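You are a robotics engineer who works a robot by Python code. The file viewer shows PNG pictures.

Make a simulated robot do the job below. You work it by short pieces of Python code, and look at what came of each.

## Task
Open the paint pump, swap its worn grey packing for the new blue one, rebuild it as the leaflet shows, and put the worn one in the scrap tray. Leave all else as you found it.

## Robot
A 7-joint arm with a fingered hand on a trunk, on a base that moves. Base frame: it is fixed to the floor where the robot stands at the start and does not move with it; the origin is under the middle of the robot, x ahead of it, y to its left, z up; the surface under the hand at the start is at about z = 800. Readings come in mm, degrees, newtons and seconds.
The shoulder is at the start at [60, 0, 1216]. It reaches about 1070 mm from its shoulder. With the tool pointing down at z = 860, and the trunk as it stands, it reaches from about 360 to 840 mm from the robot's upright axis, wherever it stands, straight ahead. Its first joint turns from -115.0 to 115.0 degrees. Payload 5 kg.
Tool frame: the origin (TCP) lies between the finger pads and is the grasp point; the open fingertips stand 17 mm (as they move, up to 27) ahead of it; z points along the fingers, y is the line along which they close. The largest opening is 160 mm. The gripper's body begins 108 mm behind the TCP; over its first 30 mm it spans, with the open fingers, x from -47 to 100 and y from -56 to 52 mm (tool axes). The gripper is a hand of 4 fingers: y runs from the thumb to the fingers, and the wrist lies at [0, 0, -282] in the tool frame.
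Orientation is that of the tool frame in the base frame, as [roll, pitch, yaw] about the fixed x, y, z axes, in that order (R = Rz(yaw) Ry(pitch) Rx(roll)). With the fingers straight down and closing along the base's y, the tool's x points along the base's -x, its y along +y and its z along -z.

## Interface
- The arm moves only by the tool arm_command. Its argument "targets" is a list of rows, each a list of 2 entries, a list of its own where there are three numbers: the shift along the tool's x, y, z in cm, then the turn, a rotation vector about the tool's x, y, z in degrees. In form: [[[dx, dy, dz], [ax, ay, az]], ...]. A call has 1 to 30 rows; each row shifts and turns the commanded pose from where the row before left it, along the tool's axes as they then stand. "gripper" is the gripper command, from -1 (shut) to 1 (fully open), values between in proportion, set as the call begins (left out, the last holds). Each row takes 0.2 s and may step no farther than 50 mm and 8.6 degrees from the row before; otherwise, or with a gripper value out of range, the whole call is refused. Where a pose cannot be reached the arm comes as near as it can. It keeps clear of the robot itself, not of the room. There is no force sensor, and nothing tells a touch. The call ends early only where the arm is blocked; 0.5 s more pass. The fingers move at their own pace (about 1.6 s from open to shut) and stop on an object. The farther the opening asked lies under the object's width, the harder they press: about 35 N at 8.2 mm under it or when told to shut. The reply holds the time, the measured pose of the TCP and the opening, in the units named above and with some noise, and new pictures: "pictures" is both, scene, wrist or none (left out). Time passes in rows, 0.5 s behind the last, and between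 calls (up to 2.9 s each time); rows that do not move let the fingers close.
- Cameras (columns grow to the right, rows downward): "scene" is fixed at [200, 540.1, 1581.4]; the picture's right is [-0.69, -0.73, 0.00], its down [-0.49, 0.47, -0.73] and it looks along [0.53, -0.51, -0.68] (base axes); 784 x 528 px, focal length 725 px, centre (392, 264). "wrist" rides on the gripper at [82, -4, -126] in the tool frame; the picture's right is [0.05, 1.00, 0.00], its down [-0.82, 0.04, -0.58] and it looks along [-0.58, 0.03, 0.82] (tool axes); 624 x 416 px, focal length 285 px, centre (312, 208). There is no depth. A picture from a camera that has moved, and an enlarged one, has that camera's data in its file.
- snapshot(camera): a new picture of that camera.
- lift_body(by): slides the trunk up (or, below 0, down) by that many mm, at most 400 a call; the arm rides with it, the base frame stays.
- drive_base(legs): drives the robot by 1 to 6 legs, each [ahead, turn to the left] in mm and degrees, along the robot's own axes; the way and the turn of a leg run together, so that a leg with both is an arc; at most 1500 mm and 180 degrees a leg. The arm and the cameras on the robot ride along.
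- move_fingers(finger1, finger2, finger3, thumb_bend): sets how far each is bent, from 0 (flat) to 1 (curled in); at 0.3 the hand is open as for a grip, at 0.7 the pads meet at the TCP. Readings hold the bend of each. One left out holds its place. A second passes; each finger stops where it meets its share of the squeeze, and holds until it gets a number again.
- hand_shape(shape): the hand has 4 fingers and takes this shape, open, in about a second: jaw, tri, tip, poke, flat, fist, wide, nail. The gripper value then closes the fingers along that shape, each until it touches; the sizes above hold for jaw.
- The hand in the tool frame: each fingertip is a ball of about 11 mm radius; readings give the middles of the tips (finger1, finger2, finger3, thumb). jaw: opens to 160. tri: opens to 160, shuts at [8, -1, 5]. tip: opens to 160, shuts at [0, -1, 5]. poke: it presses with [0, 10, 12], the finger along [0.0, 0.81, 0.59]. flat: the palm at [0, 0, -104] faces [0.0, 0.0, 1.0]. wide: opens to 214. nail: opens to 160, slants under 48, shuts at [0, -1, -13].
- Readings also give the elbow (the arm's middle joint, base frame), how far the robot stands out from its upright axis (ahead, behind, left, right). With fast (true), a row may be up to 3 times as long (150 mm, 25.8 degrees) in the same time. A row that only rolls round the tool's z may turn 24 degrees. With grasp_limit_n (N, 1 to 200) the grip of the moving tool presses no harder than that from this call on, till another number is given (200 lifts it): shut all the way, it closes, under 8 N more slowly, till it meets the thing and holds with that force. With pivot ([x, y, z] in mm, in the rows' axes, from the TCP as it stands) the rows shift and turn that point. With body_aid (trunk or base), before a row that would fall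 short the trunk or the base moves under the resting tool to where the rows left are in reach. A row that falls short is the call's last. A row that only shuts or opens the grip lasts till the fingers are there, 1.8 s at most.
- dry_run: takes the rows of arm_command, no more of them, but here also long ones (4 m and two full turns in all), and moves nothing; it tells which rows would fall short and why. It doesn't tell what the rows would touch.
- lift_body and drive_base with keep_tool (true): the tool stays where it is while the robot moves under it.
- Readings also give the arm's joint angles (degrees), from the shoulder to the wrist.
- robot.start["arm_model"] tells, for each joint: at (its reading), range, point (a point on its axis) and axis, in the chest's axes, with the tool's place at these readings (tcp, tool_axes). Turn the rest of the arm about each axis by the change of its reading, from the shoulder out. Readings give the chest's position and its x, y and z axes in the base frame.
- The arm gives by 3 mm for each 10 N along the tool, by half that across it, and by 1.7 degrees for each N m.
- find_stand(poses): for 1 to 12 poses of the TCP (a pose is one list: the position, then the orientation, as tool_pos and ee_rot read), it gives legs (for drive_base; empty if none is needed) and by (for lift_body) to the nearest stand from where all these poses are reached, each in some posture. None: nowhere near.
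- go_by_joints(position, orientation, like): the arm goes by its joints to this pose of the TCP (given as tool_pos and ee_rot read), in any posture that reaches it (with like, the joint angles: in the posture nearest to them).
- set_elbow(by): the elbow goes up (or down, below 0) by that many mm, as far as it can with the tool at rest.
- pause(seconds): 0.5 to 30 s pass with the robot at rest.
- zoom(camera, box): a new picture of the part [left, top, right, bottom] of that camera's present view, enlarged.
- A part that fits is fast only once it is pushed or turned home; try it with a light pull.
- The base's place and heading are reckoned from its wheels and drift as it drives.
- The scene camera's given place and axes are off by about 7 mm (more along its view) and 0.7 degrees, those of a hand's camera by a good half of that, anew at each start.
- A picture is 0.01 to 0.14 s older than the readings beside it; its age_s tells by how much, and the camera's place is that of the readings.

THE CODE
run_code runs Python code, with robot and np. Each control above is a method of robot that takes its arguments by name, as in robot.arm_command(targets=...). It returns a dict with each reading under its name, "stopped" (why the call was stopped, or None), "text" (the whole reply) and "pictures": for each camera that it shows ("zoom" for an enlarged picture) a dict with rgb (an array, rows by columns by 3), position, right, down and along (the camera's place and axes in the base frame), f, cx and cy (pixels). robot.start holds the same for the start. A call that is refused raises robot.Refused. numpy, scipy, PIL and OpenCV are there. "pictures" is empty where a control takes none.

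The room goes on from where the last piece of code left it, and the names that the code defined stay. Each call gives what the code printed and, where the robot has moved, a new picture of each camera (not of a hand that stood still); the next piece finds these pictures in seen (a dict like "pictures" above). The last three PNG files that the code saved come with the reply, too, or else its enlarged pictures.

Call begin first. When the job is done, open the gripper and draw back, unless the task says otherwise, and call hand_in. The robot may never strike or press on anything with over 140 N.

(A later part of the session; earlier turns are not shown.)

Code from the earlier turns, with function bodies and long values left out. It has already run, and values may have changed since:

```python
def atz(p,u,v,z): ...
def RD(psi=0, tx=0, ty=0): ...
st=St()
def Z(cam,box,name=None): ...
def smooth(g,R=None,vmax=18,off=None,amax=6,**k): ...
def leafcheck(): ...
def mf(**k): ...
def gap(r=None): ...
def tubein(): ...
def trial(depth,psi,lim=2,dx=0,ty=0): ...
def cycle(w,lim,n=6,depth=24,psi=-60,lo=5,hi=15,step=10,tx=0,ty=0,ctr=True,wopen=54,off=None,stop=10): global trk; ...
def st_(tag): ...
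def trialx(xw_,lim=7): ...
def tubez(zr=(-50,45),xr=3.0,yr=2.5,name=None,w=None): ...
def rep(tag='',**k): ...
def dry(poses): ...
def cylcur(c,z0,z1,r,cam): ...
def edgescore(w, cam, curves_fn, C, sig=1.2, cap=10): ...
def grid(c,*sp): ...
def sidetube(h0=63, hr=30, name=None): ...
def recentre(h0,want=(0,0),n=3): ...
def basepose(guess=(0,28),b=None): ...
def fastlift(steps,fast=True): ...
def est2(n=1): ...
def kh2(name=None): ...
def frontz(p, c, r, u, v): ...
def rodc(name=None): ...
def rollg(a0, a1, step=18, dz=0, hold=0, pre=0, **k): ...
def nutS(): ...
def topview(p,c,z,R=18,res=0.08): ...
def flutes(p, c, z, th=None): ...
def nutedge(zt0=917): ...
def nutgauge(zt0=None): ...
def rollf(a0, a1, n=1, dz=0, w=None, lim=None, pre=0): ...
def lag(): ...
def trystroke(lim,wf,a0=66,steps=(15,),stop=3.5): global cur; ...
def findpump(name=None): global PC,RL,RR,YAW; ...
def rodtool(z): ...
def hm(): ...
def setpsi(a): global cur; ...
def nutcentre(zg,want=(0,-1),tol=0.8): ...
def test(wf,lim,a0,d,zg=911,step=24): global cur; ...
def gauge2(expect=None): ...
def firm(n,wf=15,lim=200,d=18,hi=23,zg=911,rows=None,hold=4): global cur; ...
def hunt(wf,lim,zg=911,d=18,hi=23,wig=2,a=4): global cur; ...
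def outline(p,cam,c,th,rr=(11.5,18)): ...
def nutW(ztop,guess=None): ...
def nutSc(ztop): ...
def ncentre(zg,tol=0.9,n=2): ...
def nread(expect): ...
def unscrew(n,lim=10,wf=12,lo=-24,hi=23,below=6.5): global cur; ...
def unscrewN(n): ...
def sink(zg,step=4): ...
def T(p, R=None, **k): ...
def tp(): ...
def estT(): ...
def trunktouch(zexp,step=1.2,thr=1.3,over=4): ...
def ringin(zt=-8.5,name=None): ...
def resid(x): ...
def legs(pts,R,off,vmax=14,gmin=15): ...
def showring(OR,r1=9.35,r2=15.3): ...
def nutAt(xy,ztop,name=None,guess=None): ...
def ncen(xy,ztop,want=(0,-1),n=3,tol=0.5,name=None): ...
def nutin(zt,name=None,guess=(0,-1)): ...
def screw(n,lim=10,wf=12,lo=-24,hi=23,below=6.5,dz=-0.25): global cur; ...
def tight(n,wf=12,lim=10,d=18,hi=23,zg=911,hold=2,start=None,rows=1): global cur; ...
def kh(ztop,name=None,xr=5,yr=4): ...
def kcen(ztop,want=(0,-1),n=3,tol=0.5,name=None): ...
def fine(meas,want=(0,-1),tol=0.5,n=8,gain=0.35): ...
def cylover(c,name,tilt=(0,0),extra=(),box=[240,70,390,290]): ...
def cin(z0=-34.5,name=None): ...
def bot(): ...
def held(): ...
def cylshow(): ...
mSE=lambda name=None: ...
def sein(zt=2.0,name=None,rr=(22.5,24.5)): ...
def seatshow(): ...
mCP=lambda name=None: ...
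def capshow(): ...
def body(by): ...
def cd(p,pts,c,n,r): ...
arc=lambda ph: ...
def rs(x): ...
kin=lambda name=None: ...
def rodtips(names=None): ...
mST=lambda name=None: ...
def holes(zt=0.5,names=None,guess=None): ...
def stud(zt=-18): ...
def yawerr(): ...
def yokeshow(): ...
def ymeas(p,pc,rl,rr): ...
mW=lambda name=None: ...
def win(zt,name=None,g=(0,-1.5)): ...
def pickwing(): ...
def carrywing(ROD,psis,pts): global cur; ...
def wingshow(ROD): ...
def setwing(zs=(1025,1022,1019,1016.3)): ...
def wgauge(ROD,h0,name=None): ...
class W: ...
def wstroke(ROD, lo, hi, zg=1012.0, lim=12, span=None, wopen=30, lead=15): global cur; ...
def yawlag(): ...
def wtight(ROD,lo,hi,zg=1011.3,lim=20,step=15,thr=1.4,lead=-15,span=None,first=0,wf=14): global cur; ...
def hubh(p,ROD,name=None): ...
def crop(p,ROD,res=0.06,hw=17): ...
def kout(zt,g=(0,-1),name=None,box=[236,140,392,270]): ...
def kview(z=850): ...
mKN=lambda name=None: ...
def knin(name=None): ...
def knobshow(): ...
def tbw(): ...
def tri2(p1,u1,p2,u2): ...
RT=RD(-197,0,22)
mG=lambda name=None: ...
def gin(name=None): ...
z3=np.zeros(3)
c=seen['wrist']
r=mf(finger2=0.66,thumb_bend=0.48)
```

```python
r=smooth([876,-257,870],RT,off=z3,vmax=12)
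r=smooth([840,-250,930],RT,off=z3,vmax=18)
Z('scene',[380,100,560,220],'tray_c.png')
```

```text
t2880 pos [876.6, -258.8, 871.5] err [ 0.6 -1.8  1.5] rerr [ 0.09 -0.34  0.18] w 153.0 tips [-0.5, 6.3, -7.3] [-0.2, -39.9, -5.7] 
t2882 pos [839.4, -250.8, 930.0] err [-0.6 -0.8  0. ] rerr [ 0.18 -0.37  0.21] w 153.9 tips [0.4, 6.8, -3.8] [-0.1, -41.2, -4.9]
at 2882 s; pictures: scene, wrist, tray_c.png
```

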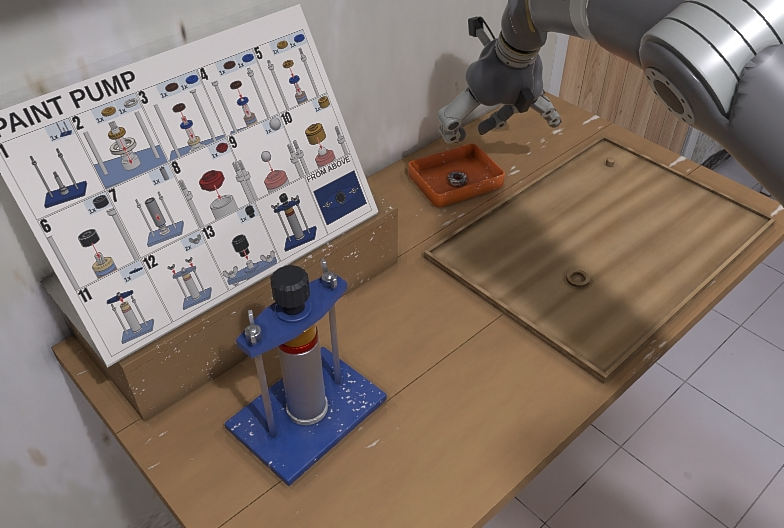

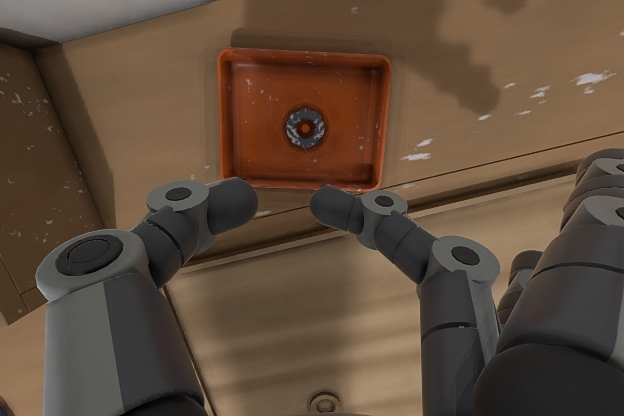

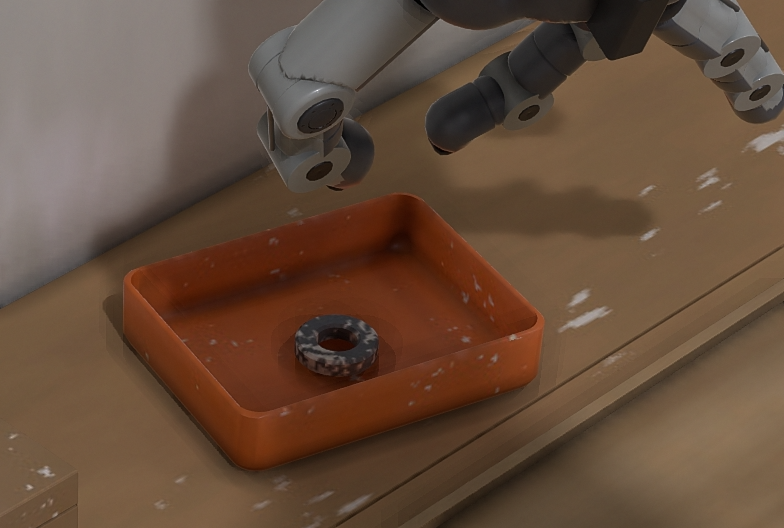

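```python
r=smooth([620,-230,1000],RD(-197),off=z3,vmax=25)
r=robot.hand_shape(shape='jaw'); st.r=r
r=robot.arm_command(targets=[[[0,0,0],[0,0,0]]]*3,gripper=1); st.r=r
r=robot.pause(seconds=3); print(r['text'])
print(findpump('fp_final.png'))
print(leafcheck())
Z('scene',[200,245,400,495],'final_pump.png')
Z('scene',[0,0,400,370],'final_leaf.png')
```

```text
t2885 pos [621.1, -230.0, 1000.2] err [1.1 0.  0.2] rerr [ 0.13 -0.25 -0.1 ] w 169.5 tips [0.2, 16.9, 5.2] [-0.4, -56.1, 4.0] 
time: 2889.9
tool_pos: [621.2, -229.9, 1000.2]
ee_rot: [-179.8, -0.2, -17.1]
width: 159.5
shape: jaw
bend: [0.3, 0.3, 0.3, 0.3]
fingertips: [[30.3, 91.0, 5.1], [-0.2, 91.2, 6.3], [-30.1, 91.9, 6.0], [-0.1, -91.5, 4.1]]
joint angles: [-8.7, 41.8, -46.6, 87.2, 10.9, 76.7, 41.0]
elbow: [339.9, 15.1, 1417.9]
trunk travel left (down, up): [-756.0, 234.0]
robot x, y, heading: [0.8, 1.3, -0.0]
stands out: [726.0, 302.0, 345.0, 345.0]
chest position: [0.1, -2.1, 1146.7]
chest axes: [[1.0, 0.0, -0.0001], [0.0, 1.0, 0.0], [0.0001, 0.0, 1.0]]
pump: n 5 res 0.45 turn 3.45 PC [674.37 246.81]
None
leaflet shift px [[-2.2, -2.1], [-2.6, -2.1], [-1.7, -1.1], [-2.0, -0.9]]
None
at 2890 s; pictures: scene, wrist, fp_final.png, final_pump.png, final_leaf.png
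```

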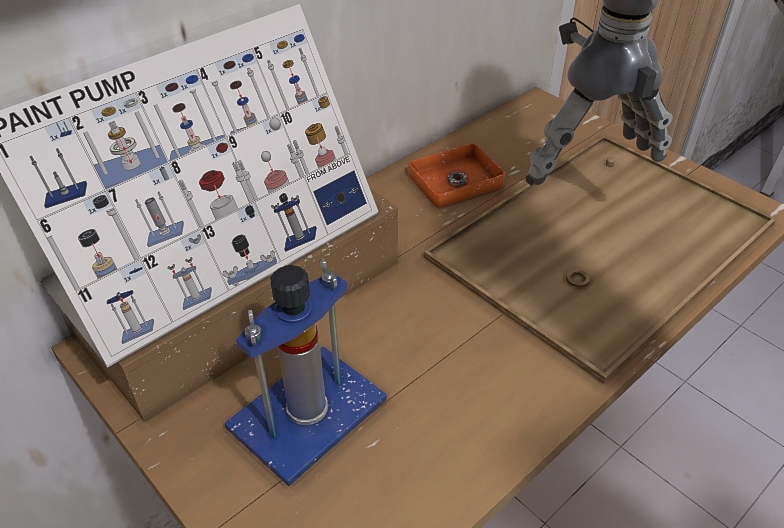

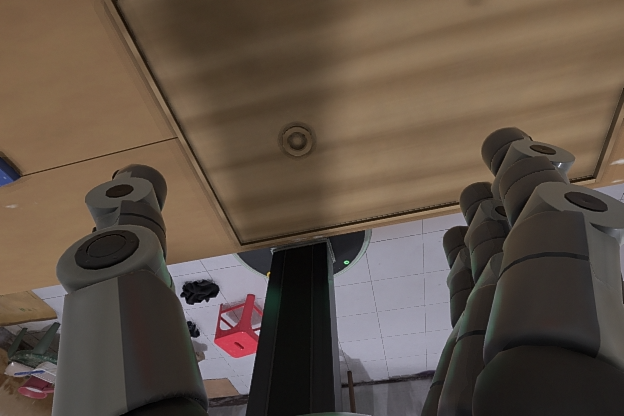

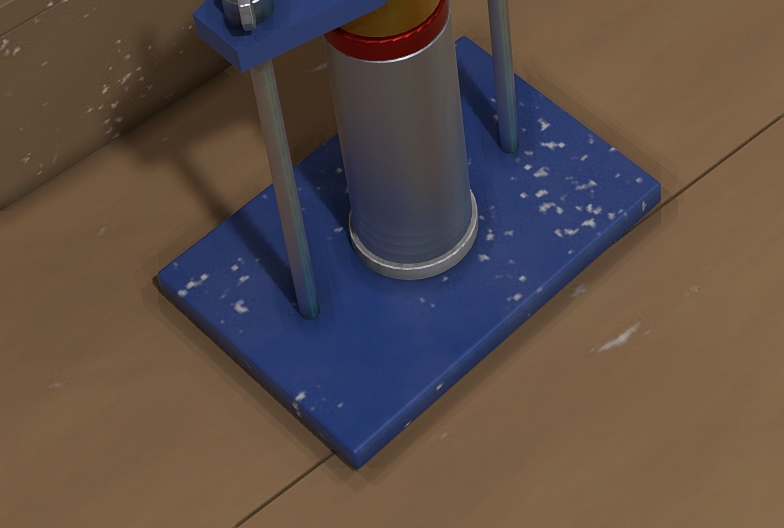

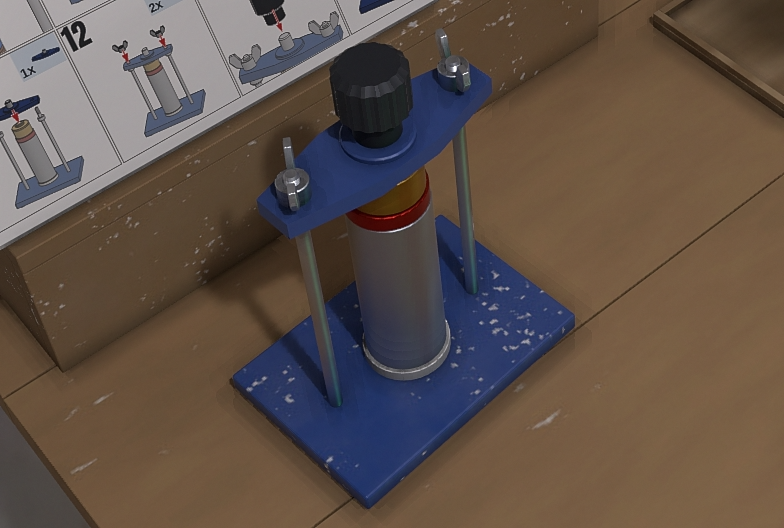

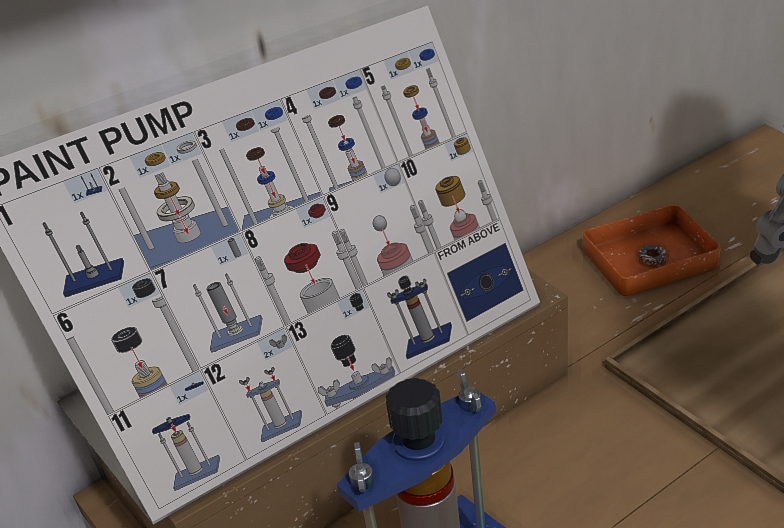

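```python
from PIL import Image
a=robot.start['pictures']['scene']['rgb']
b=robot.snapshot(camera='scene')['pictures']['scene']['rgb']
Image.fromarray(np.vstack([a,b])).save('cmp_final.png')
```

```text
at 2890 s; pictures: cmp_final.png
```

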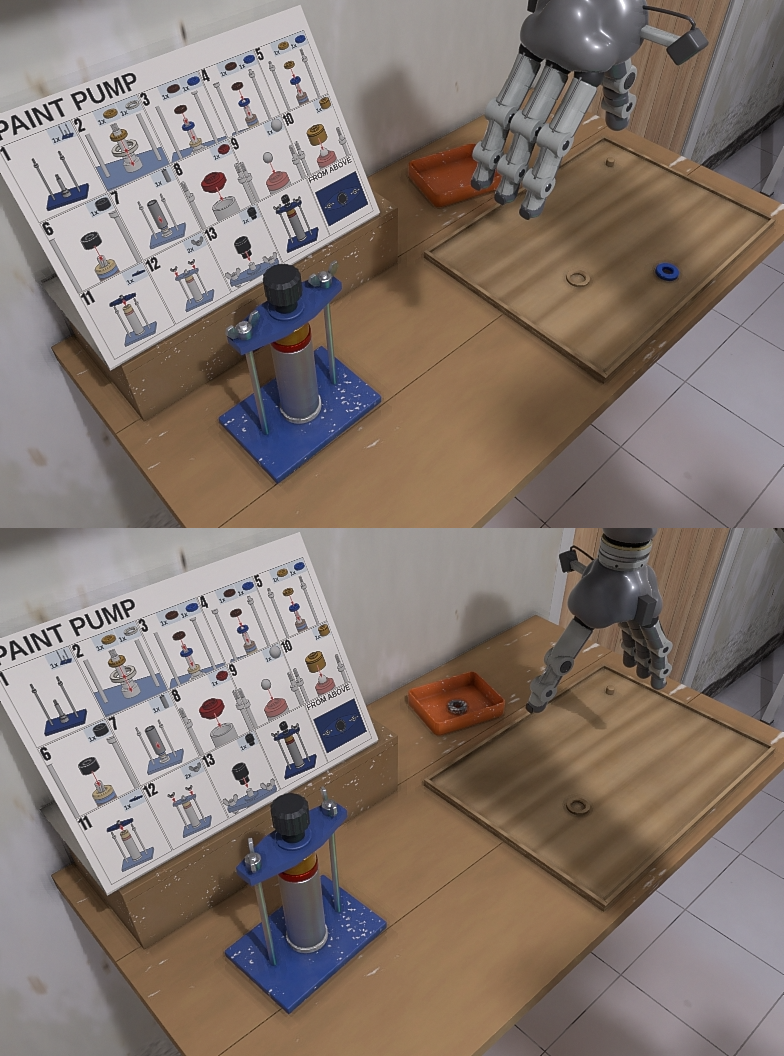

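Request:
hand_in()

```text
Handed in.
```

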